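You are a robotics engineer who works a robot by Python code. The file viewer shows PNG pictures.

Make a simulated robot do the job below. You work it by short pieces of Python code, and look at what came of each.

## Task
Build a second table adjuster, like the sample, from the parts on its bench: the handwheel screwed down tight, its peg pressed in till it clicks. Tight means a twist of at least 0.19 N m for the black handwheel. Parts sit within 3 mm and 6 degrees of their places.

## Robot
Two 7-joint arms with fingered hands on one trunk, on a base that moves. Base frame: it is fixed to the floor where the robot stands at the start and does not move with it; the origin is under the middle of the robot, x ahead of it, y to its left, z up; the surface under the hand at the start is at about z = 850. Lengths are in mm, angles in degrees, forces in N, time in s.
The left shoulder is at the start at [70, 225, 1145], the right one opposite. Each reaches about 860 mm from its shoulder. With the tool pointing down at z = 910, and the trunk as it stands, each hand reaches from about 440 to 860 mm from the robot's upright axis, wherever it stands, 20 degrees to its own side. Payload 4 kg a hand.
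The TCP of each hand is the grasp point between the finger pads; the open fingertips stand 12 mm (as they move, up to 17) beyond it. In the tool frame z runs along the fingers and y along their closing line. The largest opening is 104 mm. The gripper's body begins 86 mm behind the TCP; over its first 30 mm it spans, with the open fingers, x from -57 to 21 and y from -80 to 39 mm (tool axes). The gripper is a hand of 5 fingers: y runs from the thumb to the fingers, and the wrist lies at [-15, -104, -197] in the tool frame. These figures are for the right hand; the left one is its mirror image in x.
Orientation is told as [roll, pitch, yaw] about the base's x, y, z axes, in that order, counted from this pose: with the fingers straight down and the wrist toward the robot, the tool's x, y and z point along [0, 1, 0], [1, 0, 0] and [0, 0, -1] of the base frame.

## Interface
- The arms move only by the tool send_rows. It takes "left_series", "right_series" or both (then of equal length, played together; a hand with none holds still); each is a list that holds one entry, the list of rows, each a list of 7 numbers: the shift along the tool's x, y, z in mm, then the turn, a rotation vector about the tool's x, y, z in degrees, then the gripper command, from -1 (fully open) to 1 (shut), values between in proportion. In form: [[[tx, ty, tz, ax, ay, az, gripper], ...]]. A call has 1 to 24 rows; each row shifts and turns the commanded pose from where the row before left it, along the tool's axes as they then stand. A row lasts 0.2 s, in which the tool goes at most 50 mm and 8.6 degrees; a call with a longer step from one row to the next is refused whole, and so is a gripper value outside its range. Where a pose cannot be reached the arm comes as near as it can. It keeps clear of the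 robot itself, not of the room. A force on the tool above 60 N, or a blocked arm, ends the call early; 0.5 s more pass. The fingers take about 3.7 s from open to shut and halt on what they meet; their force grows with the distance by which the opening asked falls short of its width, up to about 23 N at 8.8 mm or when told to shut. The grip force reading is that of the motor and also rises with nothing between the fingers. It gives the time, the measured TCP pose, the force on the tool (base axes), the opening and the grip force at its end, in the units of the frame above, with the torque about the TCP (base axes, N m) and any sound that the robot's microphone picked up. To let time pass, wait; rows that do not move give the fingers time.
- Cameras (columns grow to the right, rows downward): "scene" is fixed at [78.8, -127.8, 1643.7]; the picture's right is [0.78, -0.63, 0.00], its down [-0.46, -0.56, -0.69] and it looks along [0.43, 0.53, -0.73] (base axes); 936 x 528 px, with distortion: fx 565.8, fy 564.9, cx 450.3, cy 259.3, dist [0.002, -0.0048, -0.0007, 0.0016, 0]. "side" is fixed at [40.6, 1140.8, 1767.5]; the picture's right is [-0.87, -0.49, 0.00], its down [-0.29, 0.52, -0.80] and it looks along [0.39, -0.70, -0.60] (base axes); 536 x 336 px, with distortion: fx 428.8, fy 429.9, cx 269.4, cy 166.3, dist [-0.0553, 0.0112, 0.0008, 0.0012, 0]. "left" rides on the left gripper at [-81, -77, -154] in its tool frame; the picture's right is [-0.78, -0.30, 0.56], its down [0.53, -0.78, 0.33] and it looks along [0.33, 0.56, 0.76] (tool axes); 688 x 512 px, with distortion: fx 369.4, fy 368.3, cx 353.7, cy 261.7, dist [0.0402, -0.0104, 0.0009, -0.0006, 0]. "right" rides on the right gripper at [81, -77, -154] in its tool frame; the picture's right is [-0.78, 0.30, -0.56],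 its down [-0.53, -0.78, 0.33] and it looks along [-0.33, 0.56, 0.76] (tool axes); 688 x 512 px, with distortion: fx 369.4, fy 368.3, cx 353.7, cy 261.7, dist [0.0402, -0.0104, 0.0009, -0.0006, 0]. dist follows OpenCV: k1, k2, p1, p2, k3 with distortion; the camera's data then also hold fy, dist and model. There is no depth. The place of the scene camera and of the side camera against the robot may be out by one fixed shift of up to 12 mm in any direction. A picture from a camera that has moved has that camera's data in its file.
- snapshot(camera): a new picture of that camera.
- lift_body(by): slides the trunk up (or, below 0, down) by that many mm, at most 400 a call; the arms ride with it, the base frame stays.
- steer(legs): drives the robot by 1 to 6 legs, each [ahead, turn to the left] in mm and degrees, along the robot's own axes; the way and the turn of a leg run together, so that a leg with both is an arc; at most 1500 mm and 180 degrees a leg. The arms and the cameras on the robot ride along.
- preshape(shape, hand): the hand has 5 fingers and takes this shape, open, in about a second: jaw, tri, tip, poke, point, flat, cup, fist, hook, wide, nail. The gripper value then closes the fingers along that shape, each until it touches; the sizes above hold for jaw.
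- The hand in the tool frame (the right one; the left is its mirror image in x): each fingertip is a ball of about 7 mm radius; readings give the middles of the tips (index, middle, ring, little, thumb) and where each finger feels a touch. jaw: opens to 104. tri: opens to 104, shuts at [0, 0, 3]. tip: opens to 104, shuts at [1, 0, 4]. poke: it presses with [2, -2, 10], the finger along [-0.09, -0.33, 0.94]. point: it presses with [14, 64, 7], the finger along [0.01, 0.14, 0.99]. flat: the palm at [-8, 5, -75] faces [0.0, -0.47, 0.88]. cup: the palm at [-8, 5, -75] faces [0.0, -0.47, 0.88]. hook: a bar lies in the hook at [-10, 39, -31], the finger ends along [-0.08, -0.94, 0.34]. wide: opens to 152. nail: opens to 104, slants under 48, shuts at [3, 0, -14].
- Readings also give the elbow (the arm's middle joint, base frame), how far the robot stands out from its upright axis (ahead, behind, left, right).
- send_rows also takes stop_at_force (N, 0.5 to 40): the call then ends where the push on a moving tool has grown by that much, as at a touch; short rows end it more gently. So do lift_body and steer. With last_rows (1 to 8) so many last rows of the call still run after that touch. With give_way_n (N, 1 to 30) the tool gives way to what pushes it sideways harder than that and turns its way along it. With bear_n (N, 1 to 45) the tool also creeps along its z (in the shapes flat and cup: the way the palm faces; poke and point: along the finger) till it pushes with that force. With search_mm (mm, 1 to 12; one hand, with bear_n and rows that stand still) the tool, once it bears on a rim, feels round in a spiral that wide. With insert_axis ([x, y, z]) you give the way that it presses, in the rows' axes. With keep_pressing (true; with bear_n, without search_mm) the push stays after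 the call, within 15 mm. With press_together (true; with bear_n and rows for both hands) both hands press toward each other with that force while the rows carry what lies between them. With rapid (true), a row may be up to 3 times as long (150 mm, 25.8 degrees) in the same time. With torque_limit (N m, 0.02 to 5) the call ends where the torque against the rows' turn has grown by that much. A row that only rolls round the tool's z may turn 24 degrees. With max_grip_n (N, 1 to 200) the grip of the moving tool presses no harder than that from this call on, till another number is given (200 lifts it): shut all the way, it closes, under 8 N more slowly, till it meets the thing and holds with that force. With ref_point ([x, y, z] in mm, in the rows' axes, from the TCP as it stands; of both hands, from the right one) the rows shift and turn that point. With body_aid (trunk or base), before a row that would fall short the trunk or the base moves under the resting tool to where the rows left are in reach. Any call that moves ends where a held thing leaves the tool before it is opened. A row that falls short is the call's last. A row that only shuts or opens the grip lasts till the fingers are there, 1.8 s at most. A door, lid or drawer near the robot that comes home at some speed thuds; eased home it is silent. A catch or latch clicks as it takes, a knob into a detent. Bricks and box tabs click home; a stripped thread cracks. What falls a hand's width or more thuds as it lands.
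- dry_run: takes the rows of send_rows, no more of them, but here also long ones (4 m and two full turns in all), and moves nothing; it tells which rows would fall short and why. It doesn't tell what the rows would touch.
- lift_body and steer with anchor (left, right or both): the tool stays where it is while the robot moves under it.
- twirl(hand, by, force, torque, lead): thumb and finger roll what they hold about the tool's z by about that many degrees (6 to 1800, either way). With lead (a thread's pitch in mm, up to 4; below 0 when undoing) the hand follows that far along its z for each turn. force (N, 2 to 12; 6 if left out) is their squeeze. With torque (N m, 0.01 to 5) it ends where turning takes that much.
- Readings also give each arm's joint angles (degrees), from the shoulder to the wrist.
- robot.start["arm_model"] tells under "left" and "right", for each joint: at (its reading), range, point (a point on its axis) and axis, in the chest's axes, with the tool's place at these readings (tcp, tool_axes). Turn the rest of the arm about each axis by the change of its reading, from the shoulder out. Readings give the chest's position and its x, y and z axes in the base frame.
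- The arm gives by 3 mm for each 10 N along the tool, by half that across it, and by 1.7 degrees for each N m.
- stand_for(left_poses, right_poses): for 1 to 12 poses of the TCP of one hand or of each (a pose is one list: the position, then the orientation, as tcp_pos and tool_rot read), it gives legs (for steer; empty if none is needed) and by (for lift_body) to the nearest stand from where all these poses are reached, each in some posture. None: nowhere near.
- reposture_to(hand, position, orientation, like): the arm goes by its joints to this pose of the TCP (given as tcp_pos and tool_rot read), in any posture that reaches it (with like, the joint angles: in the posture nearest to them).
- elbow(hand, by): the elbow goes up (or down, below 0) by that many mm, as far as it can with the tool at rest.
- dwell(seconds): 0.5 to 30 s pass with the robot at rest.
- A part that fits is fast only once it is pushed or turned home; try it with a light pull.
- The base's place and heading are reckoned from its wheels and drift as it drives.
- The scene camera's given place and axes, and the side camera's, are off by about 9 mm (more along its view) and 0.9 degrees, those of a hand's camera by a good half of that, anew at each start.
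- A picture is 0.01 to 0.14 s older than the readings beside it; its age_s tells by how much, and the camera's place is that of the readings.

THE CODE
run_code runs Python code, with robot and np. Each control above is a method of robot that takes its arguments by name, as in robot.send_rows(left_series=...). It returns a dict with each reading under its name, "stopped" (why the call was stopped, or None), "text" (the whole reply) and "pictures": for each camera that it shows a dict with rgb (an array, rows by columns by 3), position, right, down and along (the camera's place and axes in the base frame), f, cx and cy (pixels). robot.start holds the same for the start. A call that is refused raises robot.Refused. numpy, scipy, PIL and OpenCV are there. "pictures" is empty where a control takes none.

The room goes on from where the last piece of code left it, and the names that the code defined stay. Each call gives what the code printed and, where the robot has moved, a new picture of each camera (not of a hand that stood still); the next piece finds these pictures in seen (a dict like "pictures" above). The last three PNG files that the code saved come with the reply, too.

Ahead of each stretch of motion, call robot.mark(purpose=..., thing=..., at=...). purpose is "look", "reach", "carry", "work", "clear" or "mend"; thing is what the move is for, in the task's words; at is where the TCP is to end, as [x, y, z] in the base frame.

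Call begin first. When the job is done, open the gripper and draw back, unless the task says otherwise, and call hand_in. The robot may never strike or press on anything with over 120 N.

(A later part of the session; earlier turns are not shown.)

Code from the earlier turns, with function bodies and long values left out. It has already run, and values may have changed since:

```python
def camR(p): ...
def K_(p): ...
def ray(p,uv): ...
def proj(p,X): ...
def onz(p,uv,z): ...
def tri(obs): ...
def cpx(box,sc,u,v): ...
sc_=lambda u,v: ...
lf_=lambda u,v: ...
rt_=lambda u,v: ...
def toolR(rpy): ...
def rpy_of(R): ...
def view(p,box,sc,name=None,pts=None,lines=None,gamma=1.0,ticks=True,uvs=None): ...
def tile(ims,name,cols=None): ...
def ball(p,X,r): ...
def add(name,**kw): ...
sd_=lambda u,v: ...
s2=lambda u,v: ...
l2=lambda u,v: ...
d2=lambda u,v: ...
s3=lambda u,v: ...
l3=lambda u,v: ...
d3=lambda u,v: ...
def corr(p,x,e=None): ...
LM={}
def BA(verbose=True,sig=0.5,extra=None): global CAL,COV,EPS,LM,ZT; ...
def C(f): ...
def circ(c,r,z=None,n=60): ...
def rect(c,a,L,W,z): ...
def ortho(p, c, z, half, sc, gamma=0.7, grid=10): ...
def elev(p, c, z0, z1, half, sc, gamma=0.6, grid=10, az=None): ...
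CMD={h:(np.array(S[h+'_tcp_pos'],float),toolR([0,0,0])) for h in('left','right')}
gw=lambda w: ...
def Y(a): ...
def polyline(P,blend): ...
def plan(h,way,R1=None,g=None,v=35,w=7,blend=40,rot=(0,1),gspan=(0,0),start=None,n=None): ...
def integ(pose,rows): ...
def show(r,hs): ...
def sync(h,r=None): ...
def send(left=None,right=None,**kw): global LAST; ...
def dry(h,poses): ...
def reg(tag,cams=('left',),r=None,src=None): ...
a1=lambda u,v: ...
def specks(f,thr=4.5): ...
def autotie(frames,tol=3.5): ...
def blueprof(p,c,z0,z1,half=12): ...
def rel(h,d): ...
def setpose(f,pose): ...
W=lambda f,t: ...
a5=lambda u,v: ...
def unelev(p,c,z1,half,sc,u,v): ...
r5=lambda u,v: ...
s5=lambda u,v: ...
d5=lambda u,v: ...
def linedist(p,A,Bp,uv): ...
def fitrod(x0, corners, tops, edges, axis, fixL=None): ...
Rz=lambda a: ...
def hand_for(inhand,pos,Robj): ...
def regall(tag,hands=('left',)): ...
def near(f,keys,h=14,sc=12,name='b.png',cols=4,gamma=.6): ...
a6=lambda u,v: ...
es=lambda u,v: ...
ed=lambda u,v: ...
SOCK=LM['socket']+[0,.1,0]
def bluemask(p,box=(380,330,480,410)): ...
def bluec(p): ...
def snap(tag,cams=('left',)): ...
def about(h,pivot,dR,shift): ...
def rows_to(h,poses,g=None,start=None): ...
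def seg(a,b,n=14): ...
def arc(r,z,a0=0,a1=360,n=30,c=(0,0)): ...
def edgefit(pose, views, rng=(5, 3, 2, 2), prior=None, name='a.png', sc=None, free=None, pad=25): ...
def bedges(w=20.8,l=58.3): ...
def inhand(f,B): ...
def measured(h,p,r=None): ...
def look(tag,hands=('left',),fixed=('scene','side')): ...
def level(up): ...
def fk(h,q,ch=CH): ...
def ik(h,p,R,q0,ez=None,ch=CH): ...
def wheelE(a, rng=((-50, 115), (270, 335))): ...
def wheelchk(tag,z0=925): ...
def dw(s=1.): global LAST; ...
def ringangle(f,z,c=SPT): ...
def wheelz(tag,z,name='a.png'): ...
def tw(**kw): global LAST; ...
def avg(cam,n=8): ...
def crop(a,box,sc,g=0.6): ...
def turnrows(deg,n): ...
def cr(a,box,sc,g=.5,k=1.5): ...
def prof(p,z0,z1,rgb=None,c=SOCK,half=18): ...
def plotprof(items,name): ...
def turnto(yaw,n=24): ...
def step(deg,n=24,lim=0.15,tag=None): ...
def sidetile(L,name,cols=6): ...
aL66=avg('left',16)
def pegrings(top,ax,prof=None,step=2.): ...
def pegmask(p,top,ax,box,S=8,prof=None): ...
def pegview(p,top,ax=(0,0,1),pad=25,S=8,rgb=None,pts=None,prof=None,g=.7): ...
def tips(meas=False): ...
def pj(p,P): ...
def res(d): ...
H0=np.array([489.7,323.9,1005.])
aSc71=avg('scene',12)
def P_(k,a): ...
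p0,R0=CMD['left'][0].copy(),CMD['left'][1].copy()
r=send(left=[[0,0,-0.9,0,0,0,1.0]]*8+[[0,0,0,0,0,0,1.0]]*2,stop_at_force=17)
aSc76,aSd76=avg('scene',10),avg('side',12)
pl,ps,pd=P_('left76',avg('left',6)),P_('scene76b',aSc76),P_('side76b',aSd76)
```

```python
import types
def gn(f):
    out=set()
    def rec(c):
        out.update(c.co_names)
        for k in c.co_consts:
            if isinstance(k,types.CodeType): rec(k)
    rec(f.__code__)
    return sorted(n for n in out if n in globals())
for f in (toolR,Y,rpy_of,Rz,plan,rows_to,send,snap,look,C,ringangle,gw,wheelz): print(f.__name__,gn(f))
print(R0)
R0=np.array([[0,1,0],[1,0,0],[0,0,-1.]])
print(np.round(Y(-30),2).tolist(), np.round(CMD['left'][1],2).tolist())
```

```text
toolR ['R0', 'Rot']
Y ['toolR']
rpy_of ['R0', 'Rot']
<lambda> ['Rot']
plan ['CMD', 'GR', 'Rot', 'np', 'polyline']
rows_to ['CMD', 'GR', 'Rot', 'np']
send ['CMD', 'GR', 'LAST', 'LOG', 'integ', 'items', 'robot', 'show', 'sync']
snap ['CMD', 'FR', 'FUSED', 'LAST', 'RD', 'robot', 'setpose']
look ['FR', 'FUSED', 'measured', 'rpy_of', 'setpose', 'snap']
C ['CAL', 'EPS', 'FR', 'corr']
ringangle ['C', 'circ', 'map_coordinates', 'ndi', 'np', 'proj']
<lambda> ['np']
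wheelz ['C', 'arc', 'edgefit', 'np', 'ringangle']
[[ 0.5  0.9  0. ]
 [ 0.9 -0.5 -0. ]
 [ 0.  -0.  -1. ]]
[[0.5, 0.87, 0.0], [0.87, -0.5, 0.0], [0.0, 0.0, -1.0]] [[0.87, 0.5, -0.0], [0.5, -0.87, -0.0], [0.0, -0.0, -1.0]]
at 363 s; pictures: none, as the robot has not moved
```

```python
CMD['left']=(CMD['left'][0].copy(),Y(-30))
zc0=CMD['left'][0][2]
r=send(left=[[0,0,-1.0,0,0,0,1.0]]*5+[[0,0,0,0,0,0,1.0]]*2,stop_at_force=9)
snap('77',('left','scene','side'))
aSc77,aSd77=avg('scene',10),avg('side',12)
pl,ps,pd=P_('left77',avg('left',6)),P_('scene77',aSc77),P_('side77',aSd77)
tile([np.array(elev(p,H0,980,1070,18,11,.6,grid=10)) for p in (pl,ps,pd)],'d6.png',3)
```

```text
left tcp [489.7, 325.0, 1042.9] [-0.5, -0.3, -29.5] cmd [ 490.8  324.2 1044.4] [  0.   0. -30.] F [-0.7, 0.6, -2.6] T [0.02, 0.0, -0.03] open 10.6 gf 23.2
   clock: 364.4
   left_mean force: [-0.43, 0.3, -2.92]
   left_fingertips: [[-7.6, 12.2, 3.6], [8.7, 13.5, 4.2], [24.5, -3.8, -65.5], [37.1, -6.0, -70.9], [-0.3, -14.9, 3.4]]
   left_touch: [[-5.6, 9.6, 4.1], [5.5, 9.9, 4.4], -, -, [-0.2, -10.5, 3.0]]
   left_joint angles: [105.3, 79.5, -89.6, 113.0, 95.9, -65.9, 5.4]
   left joints allow a turn about the tool's z of: [170.0, -170.0]
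   trunk travel left (down, up): [-640.0, 300.0]
at 364 s; pictures: scene, side, d6.png
```

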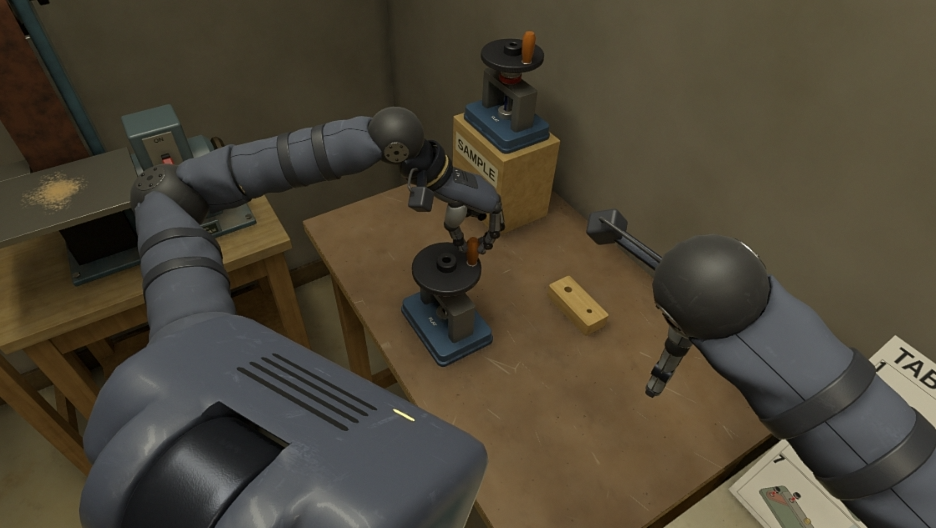

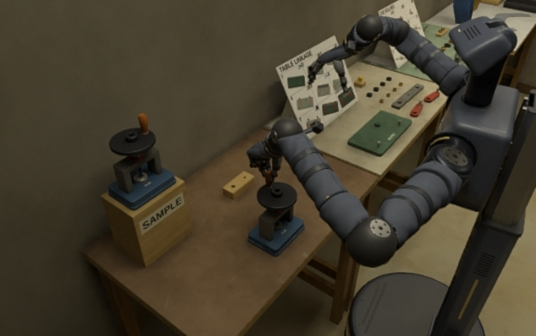

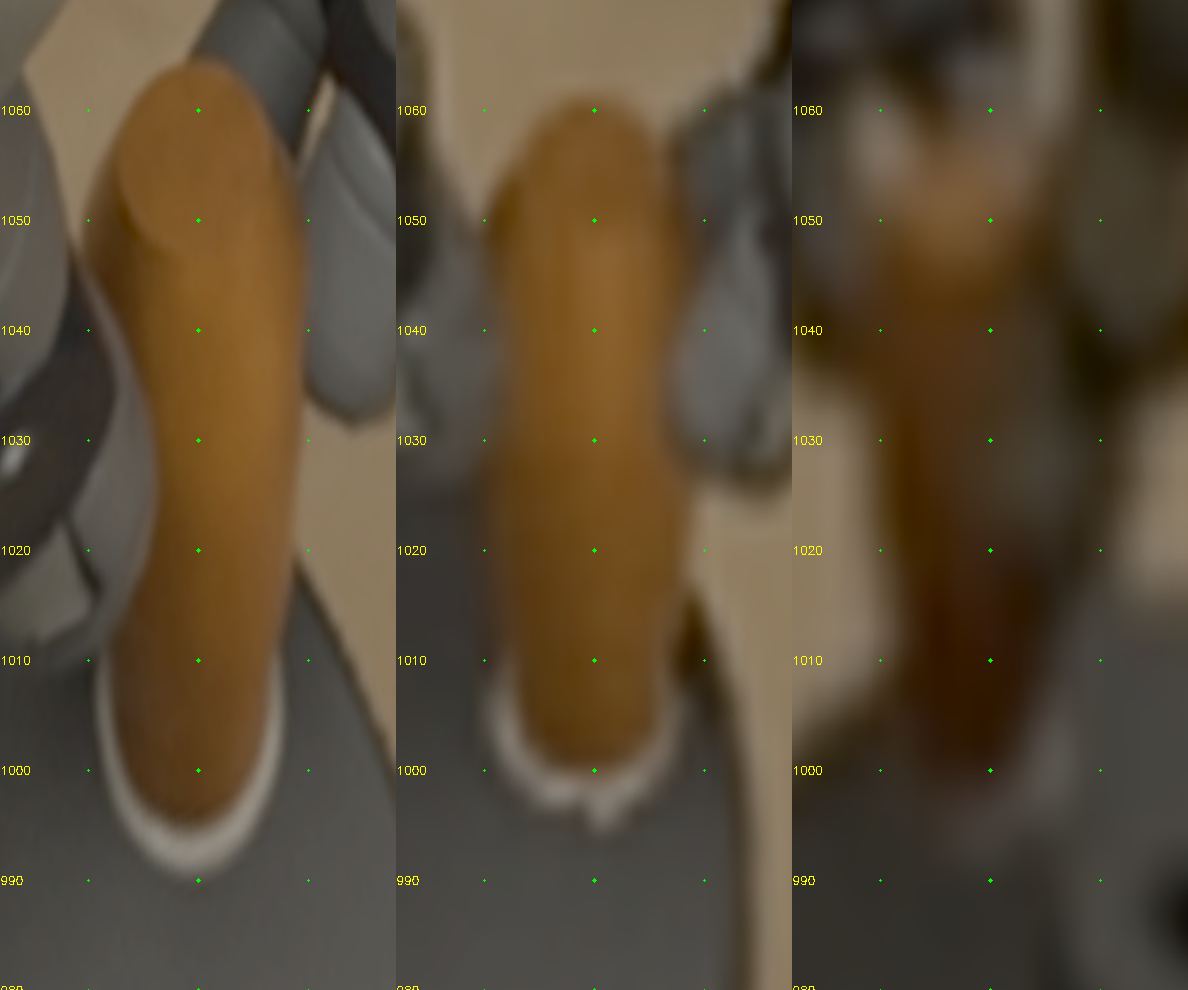

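```python
pc,Rc=CMD['left'][0].copy(),CMD['left'][1].copy()
AX=np.array([455.3,345.0,pc[2]])
poses=[(AX+Rz(-6.5*k/6)@(pc-AX)+[0,0,-2.6*min(1,k/2)],Rz(-6.5*k/6)@Rc) for k in range(1,7)]
print(np.round(poses[-1][0],1),rpy_of(poses[-1][1]))
robot.mark(purpose='work',thing='handwheel (centre the spindle flat)',at=poses[-1][0].tolist())
r=send(left=rows_to('left',poses))
snap('78',('left','scene','side'))
aSc78,aSd78=avg('scene',12),avg('side',12)
ps0=P_('scene71',aSc71); ps=P_('scene78',aSc78)
WC=np.array([454.6,345.2,1005])
tile([np.array(ortho(p,WC,1005,62,5,.6,grid=10)) for p in (ps0,ps,C('left78'))],'d7.png',3)
print(ringangle('left78',1017),ringangle('left71',1017))
```

```text
[ 488.2  320.4 1041.8] [  0.    0.  -36.5]
left tcp [486.9, 321.4, 1042.3] [-0.6, -0.5, -36.1] cmd [ 488.2  320.4 1041.8] [  0.    0.  -36.5] F [1.4, -0.8, 2.1] T [0.03, 0.01, 0.05] open 12.1 gf 22.3
   clock: 366.1
   left_fingertips: [[-7.6, 12.2, 3.6], [10.0, 13.4, 4.3], [24.5, -3.8, -65.5], [37.1, -6.0, -70.9], [0.3, -14.3, 3.0]]
   left_touch: [[-5.5, 8.6, 2.6], [6.9, 8.9, 3.6], -, -, [0.4, -9.8, 3.0]]
   left_joint angles: [104.2, 79.3, -88.9, 111.6, 100.5, -65.6, -3.0]
   left joints allow a turn about the tool's z of: [160.0, -180.0]
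   trunk travel left (down, up): [-640.0, 300.0]
(np.float64(13.773795936140928), np.float64(324.0)) (np.float64(50.742277304126965), np.float64(331.0))
at 366 s; pictures: scene, left, side, d7.png
```

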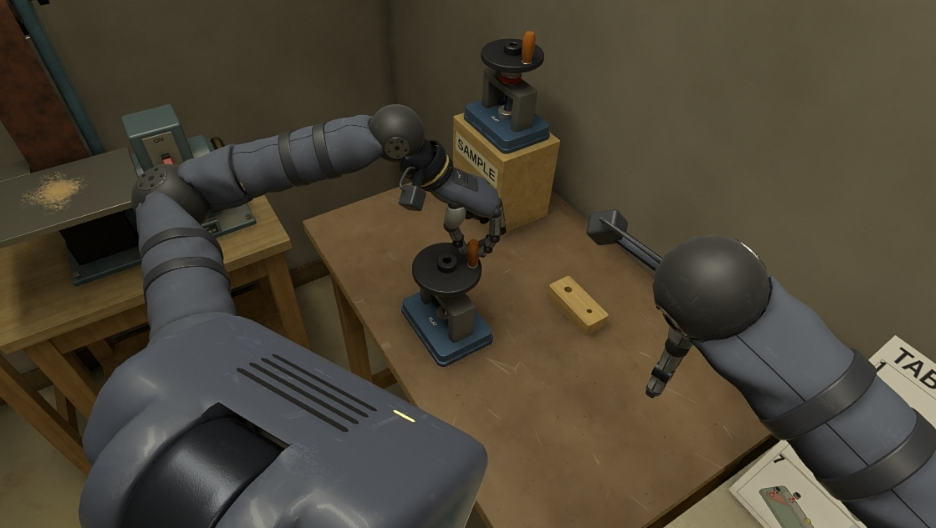

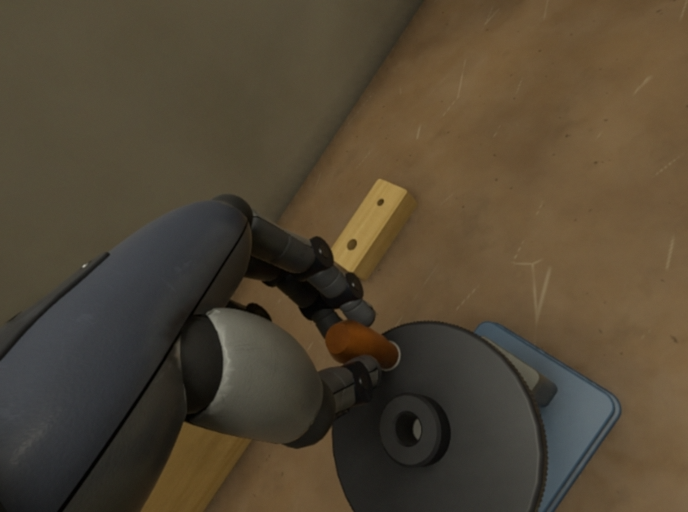

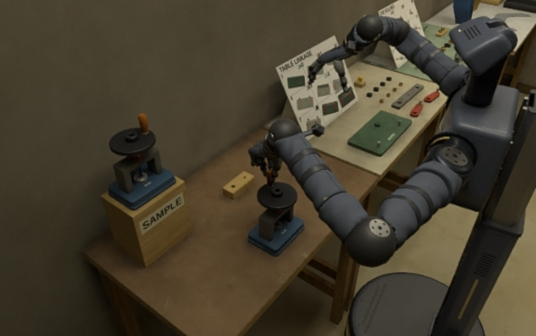

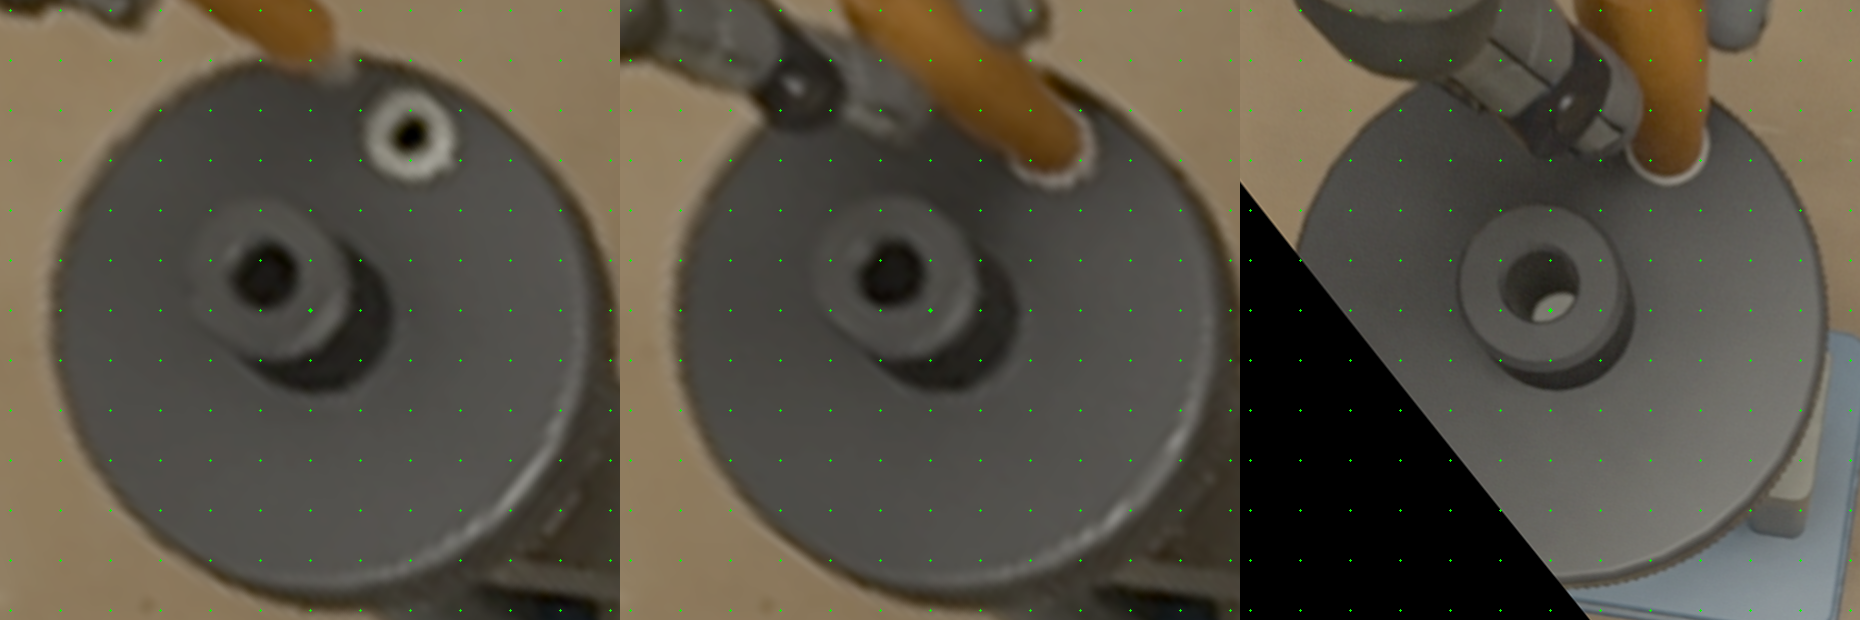

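```python
robot.mark(purpose='clear',thing='peg',at=[345,312,1080])
r=send(left=[[0,0,-0.8,0,0,0,gw(14)],[0,0,0,0,0,0,gw(19)],[0,0,0,0,0,0,gw(38)]])
snap('79',('left','scene','side'))
aSc79=avg('scene',12)
tile([np.array(ortho(p,WC,1005,62,5,.6,grid=10)) for p in (ps0,P_('scene79',aSc79),C('left79'))],'d8.png',3)
```

```text
left tcp [486.9, 321.4, 1042.1] [-0.5, -0.4, -36.0] cmd [ 488.2  320.4 1042.6] [  0.    0.  -36.5] F [0.3, -1.2, 1.2] T [-0.02, -0.02, 0.0] open 38.7 gf 0.0
   clock: 367.9
   left_mean force: [0.16, -0.22, 0.08]
   left_fingertips: [[-8.8, 24.9, 3.8], [9.4, 25.9, 3.4], [24.8, -7.2, -56.9], [36.2, -7.2, -64.5], [0.0, -27.0, 2.7]]
   left_joint angles: [104.2, 79.3, -88.9, 111.5, 100.5, -65.6, -2.9]
   left joints allow a turn about the tool's z of: [160.0, -180.0]
   trunk travel left (down, up): [-640.0, 300.0]
at 368 s; pictures: scene, left, side, d8.png
```

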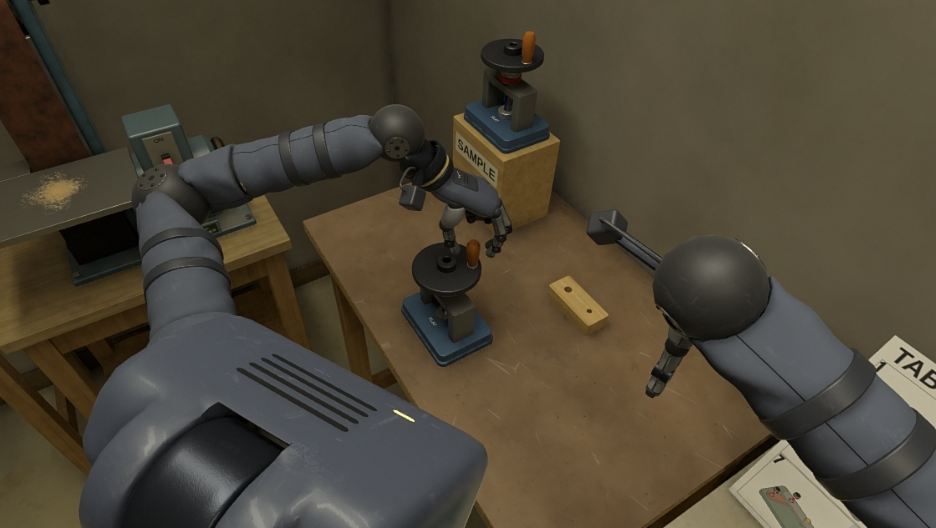

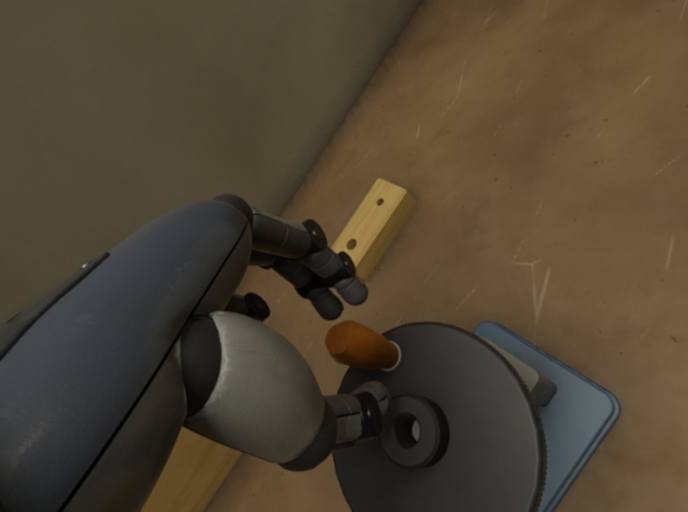

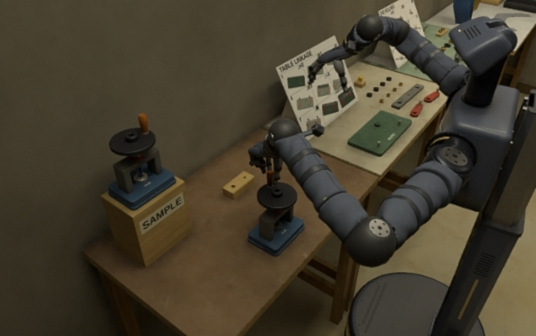

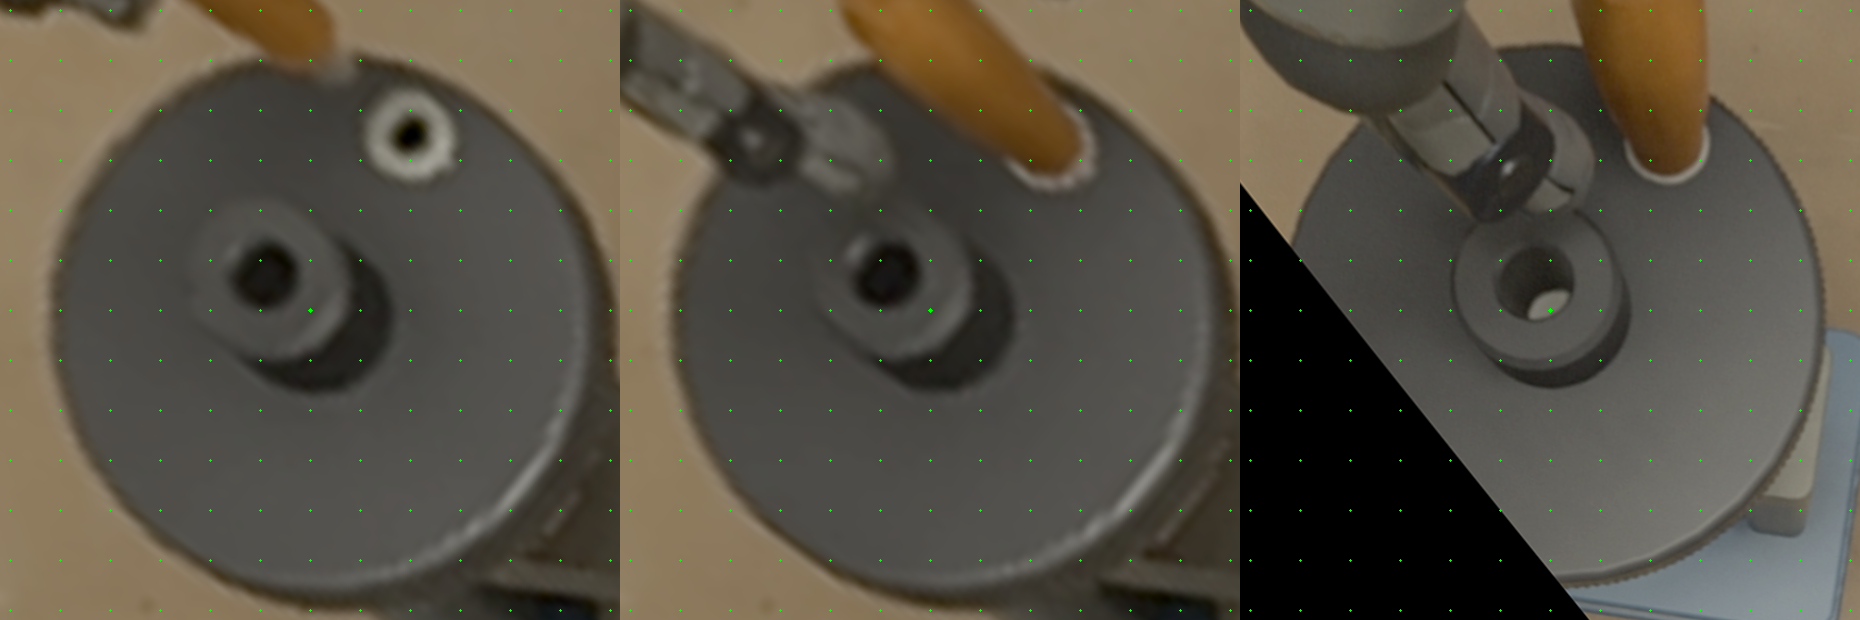

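```python
pc=CMD['left'][0].copy()
robot.mark(purpose='clear',thing='table adjuster',at=[340,300,1088])
rows=plan('left',[np.array([pc[0],pc[1],1088.]),np.array([340,300,1088.])],g=-1,v=20,blend=18,gspan=(0.1,1))
print(len(rows),robot.dry_run(left_series=[rows])['text'][:100])
r=send(left=rows)
snap('80',('left','scene','side'))
aL80,aSc80,aSd80=avg('left',16),avg('scene',12),avg('side',12)
tile([np.array(elev(P_('left80',aL80),SOCK,870,925,20,12,.5,grid=100)),np.array(elev(P_('left66',aL66),SOCK,870,925,20,12,.5,grid=100))],'e1.png',2)
plotprof([('80',prof(C('left80'),892,896,aL80)),('66',prof(C('left66'),892,896,aL66)),('80 lo',prof(C('left80'),886,890,aL80)),('66 lo',prof(C('left66'),886,890,aL66))],'e2.png')
SH=LM['s_hub']; dz=SH[2]-1017
tile([np.array(elev(P_('side80',aSd80),WC,840,1070,75,3,.5,grid=50)),np.array(elev(P_('side80',aSd80),SH,840+dz,1070+dz,75,3,.5,grid=50)),np.array(elev(P_('scene80',aSc80),WC,840,1070,75,3,.5,grid=50)),np.array(elev(P_('scene80',aSc80),SH,840+dz,1070+dz,75,3,.5,grid=50))],'e3.png',4)
```

```text
12 every row is in reach
left fingertips at the last pose, as now bent (base frame): [[354.0, 279.0, 10
left tcp [339.5, 299.8, 1087.7] [-0.5, -0.5, -36.0] cmd [ 340.  300. 1088.] [  0.    0.  -36.5] F [0.4, 0.1, -0.1] T [0.0, 0.01, 0.03] open 96.4 gf 0.1
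   clock: 370.8
   left_fingertips: [[-8.2, 58.8, 2.9], [8.2, 58.8, 3.8], [25.5, -6.5, -54.5], [36.8, -9.5, -63.0], [-0.4, -59.5, 1.9]]
   left_joint angles: [110.8, 96.5, -76.2, 135.3, 109.8, -78.0, 7.6]
   left joints allow a turn about the tool's z of: [190.0, -30.0]
   trunk travel left (down, up): [-640.0, 300.0]
at 376 s; pictures: scene, left, side, e1.png, e2.png, e3.png
```

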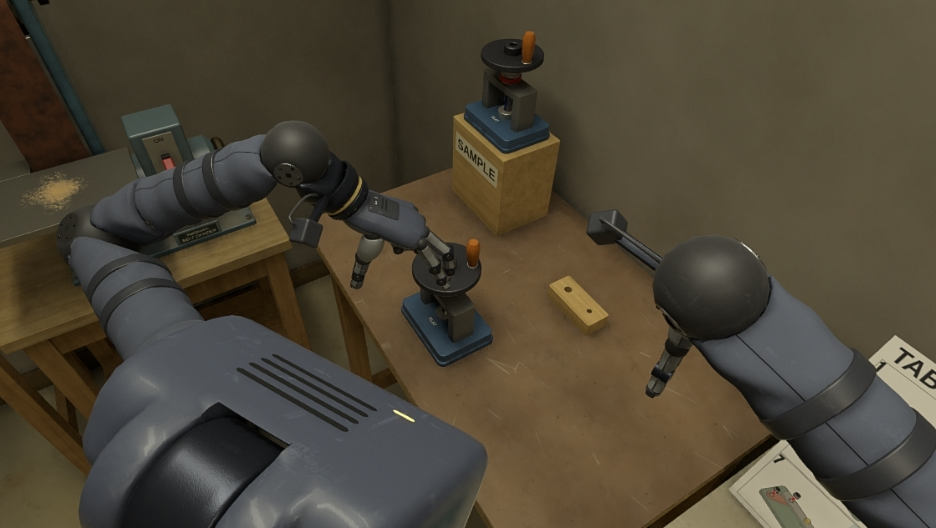

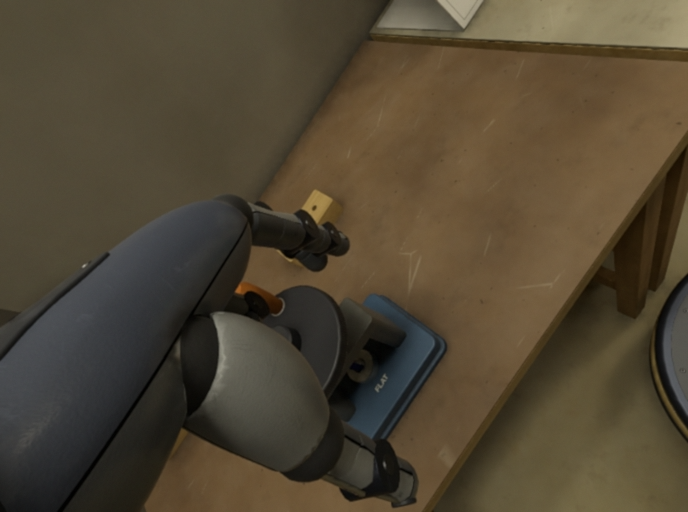

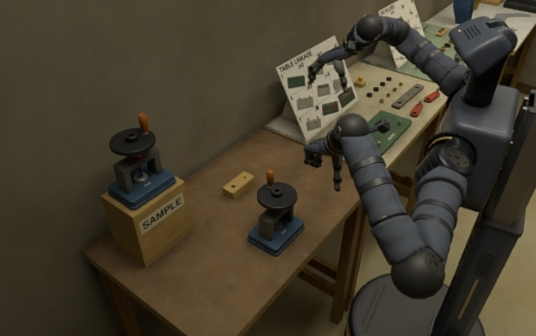

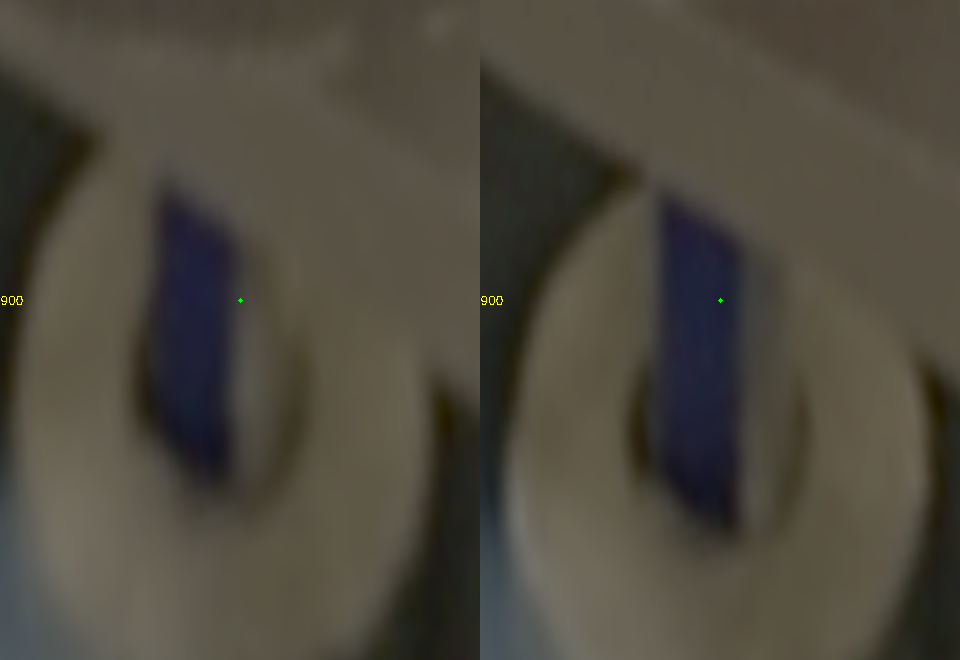

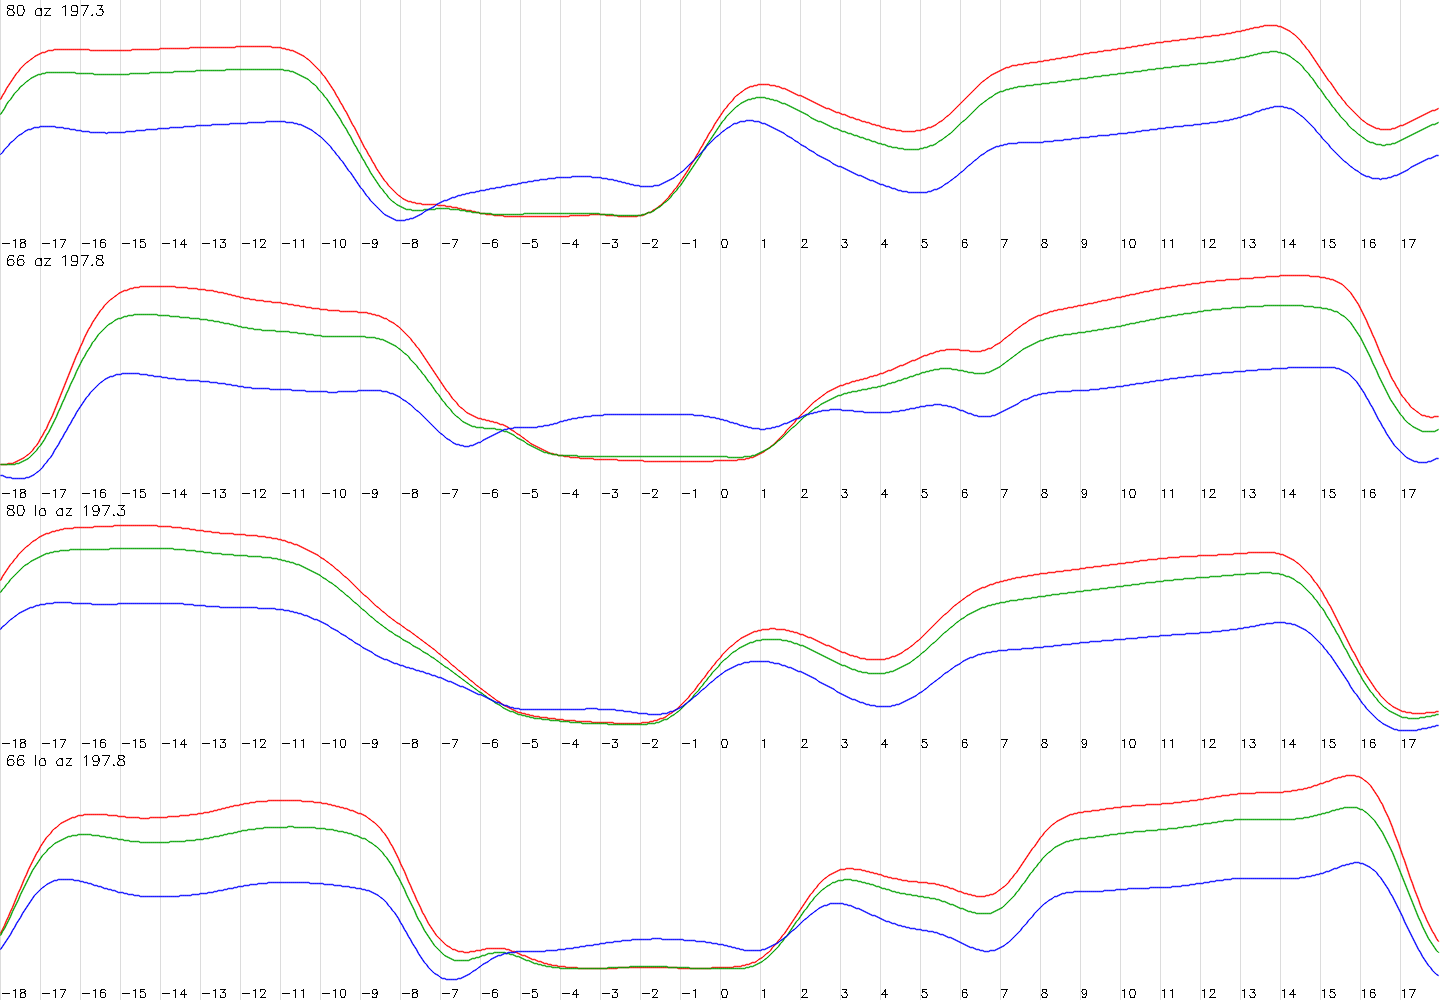

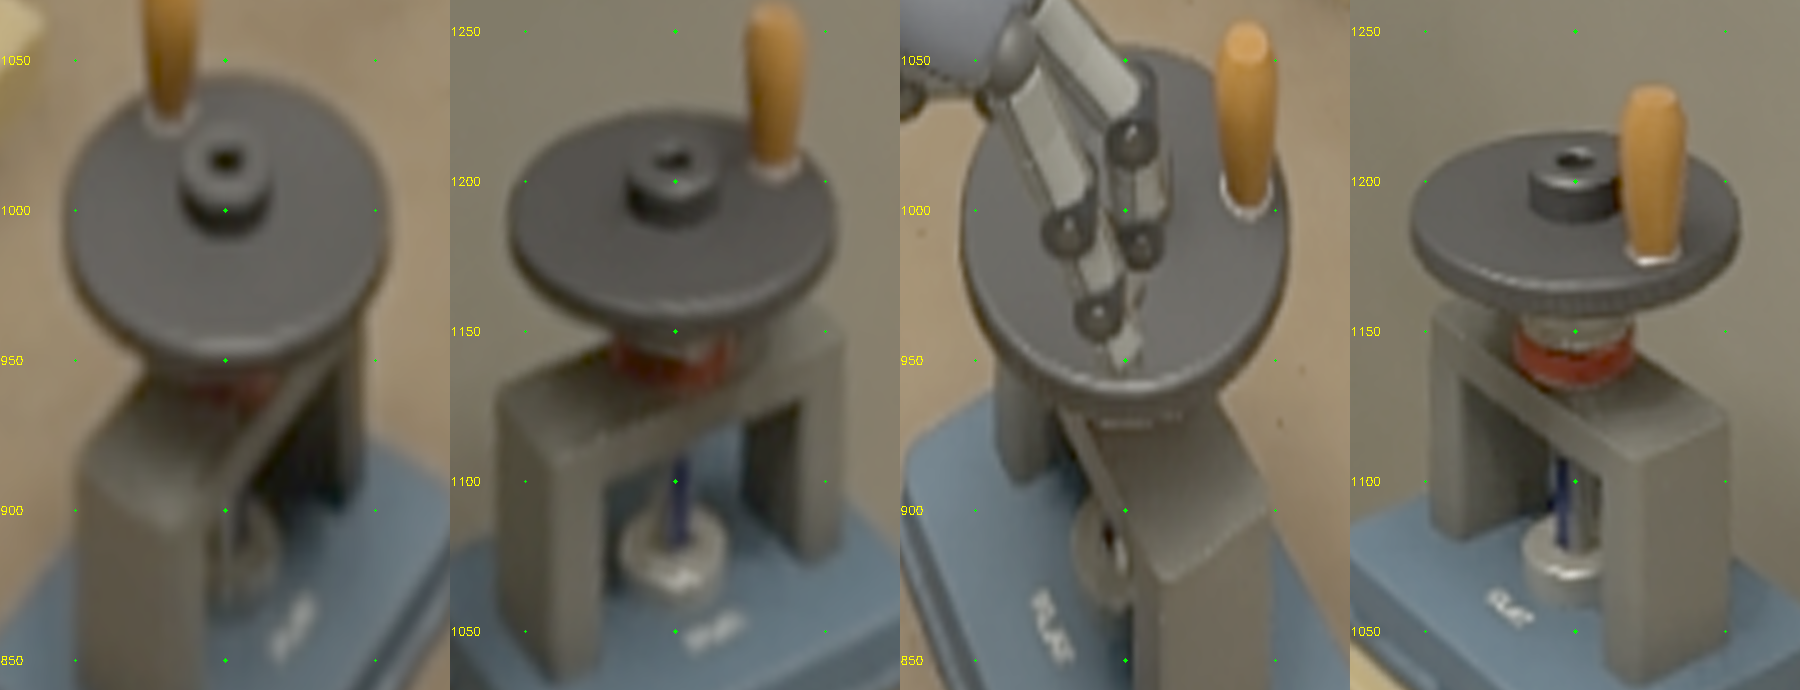

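Request:
hand_in()

```text
Handed in.
```

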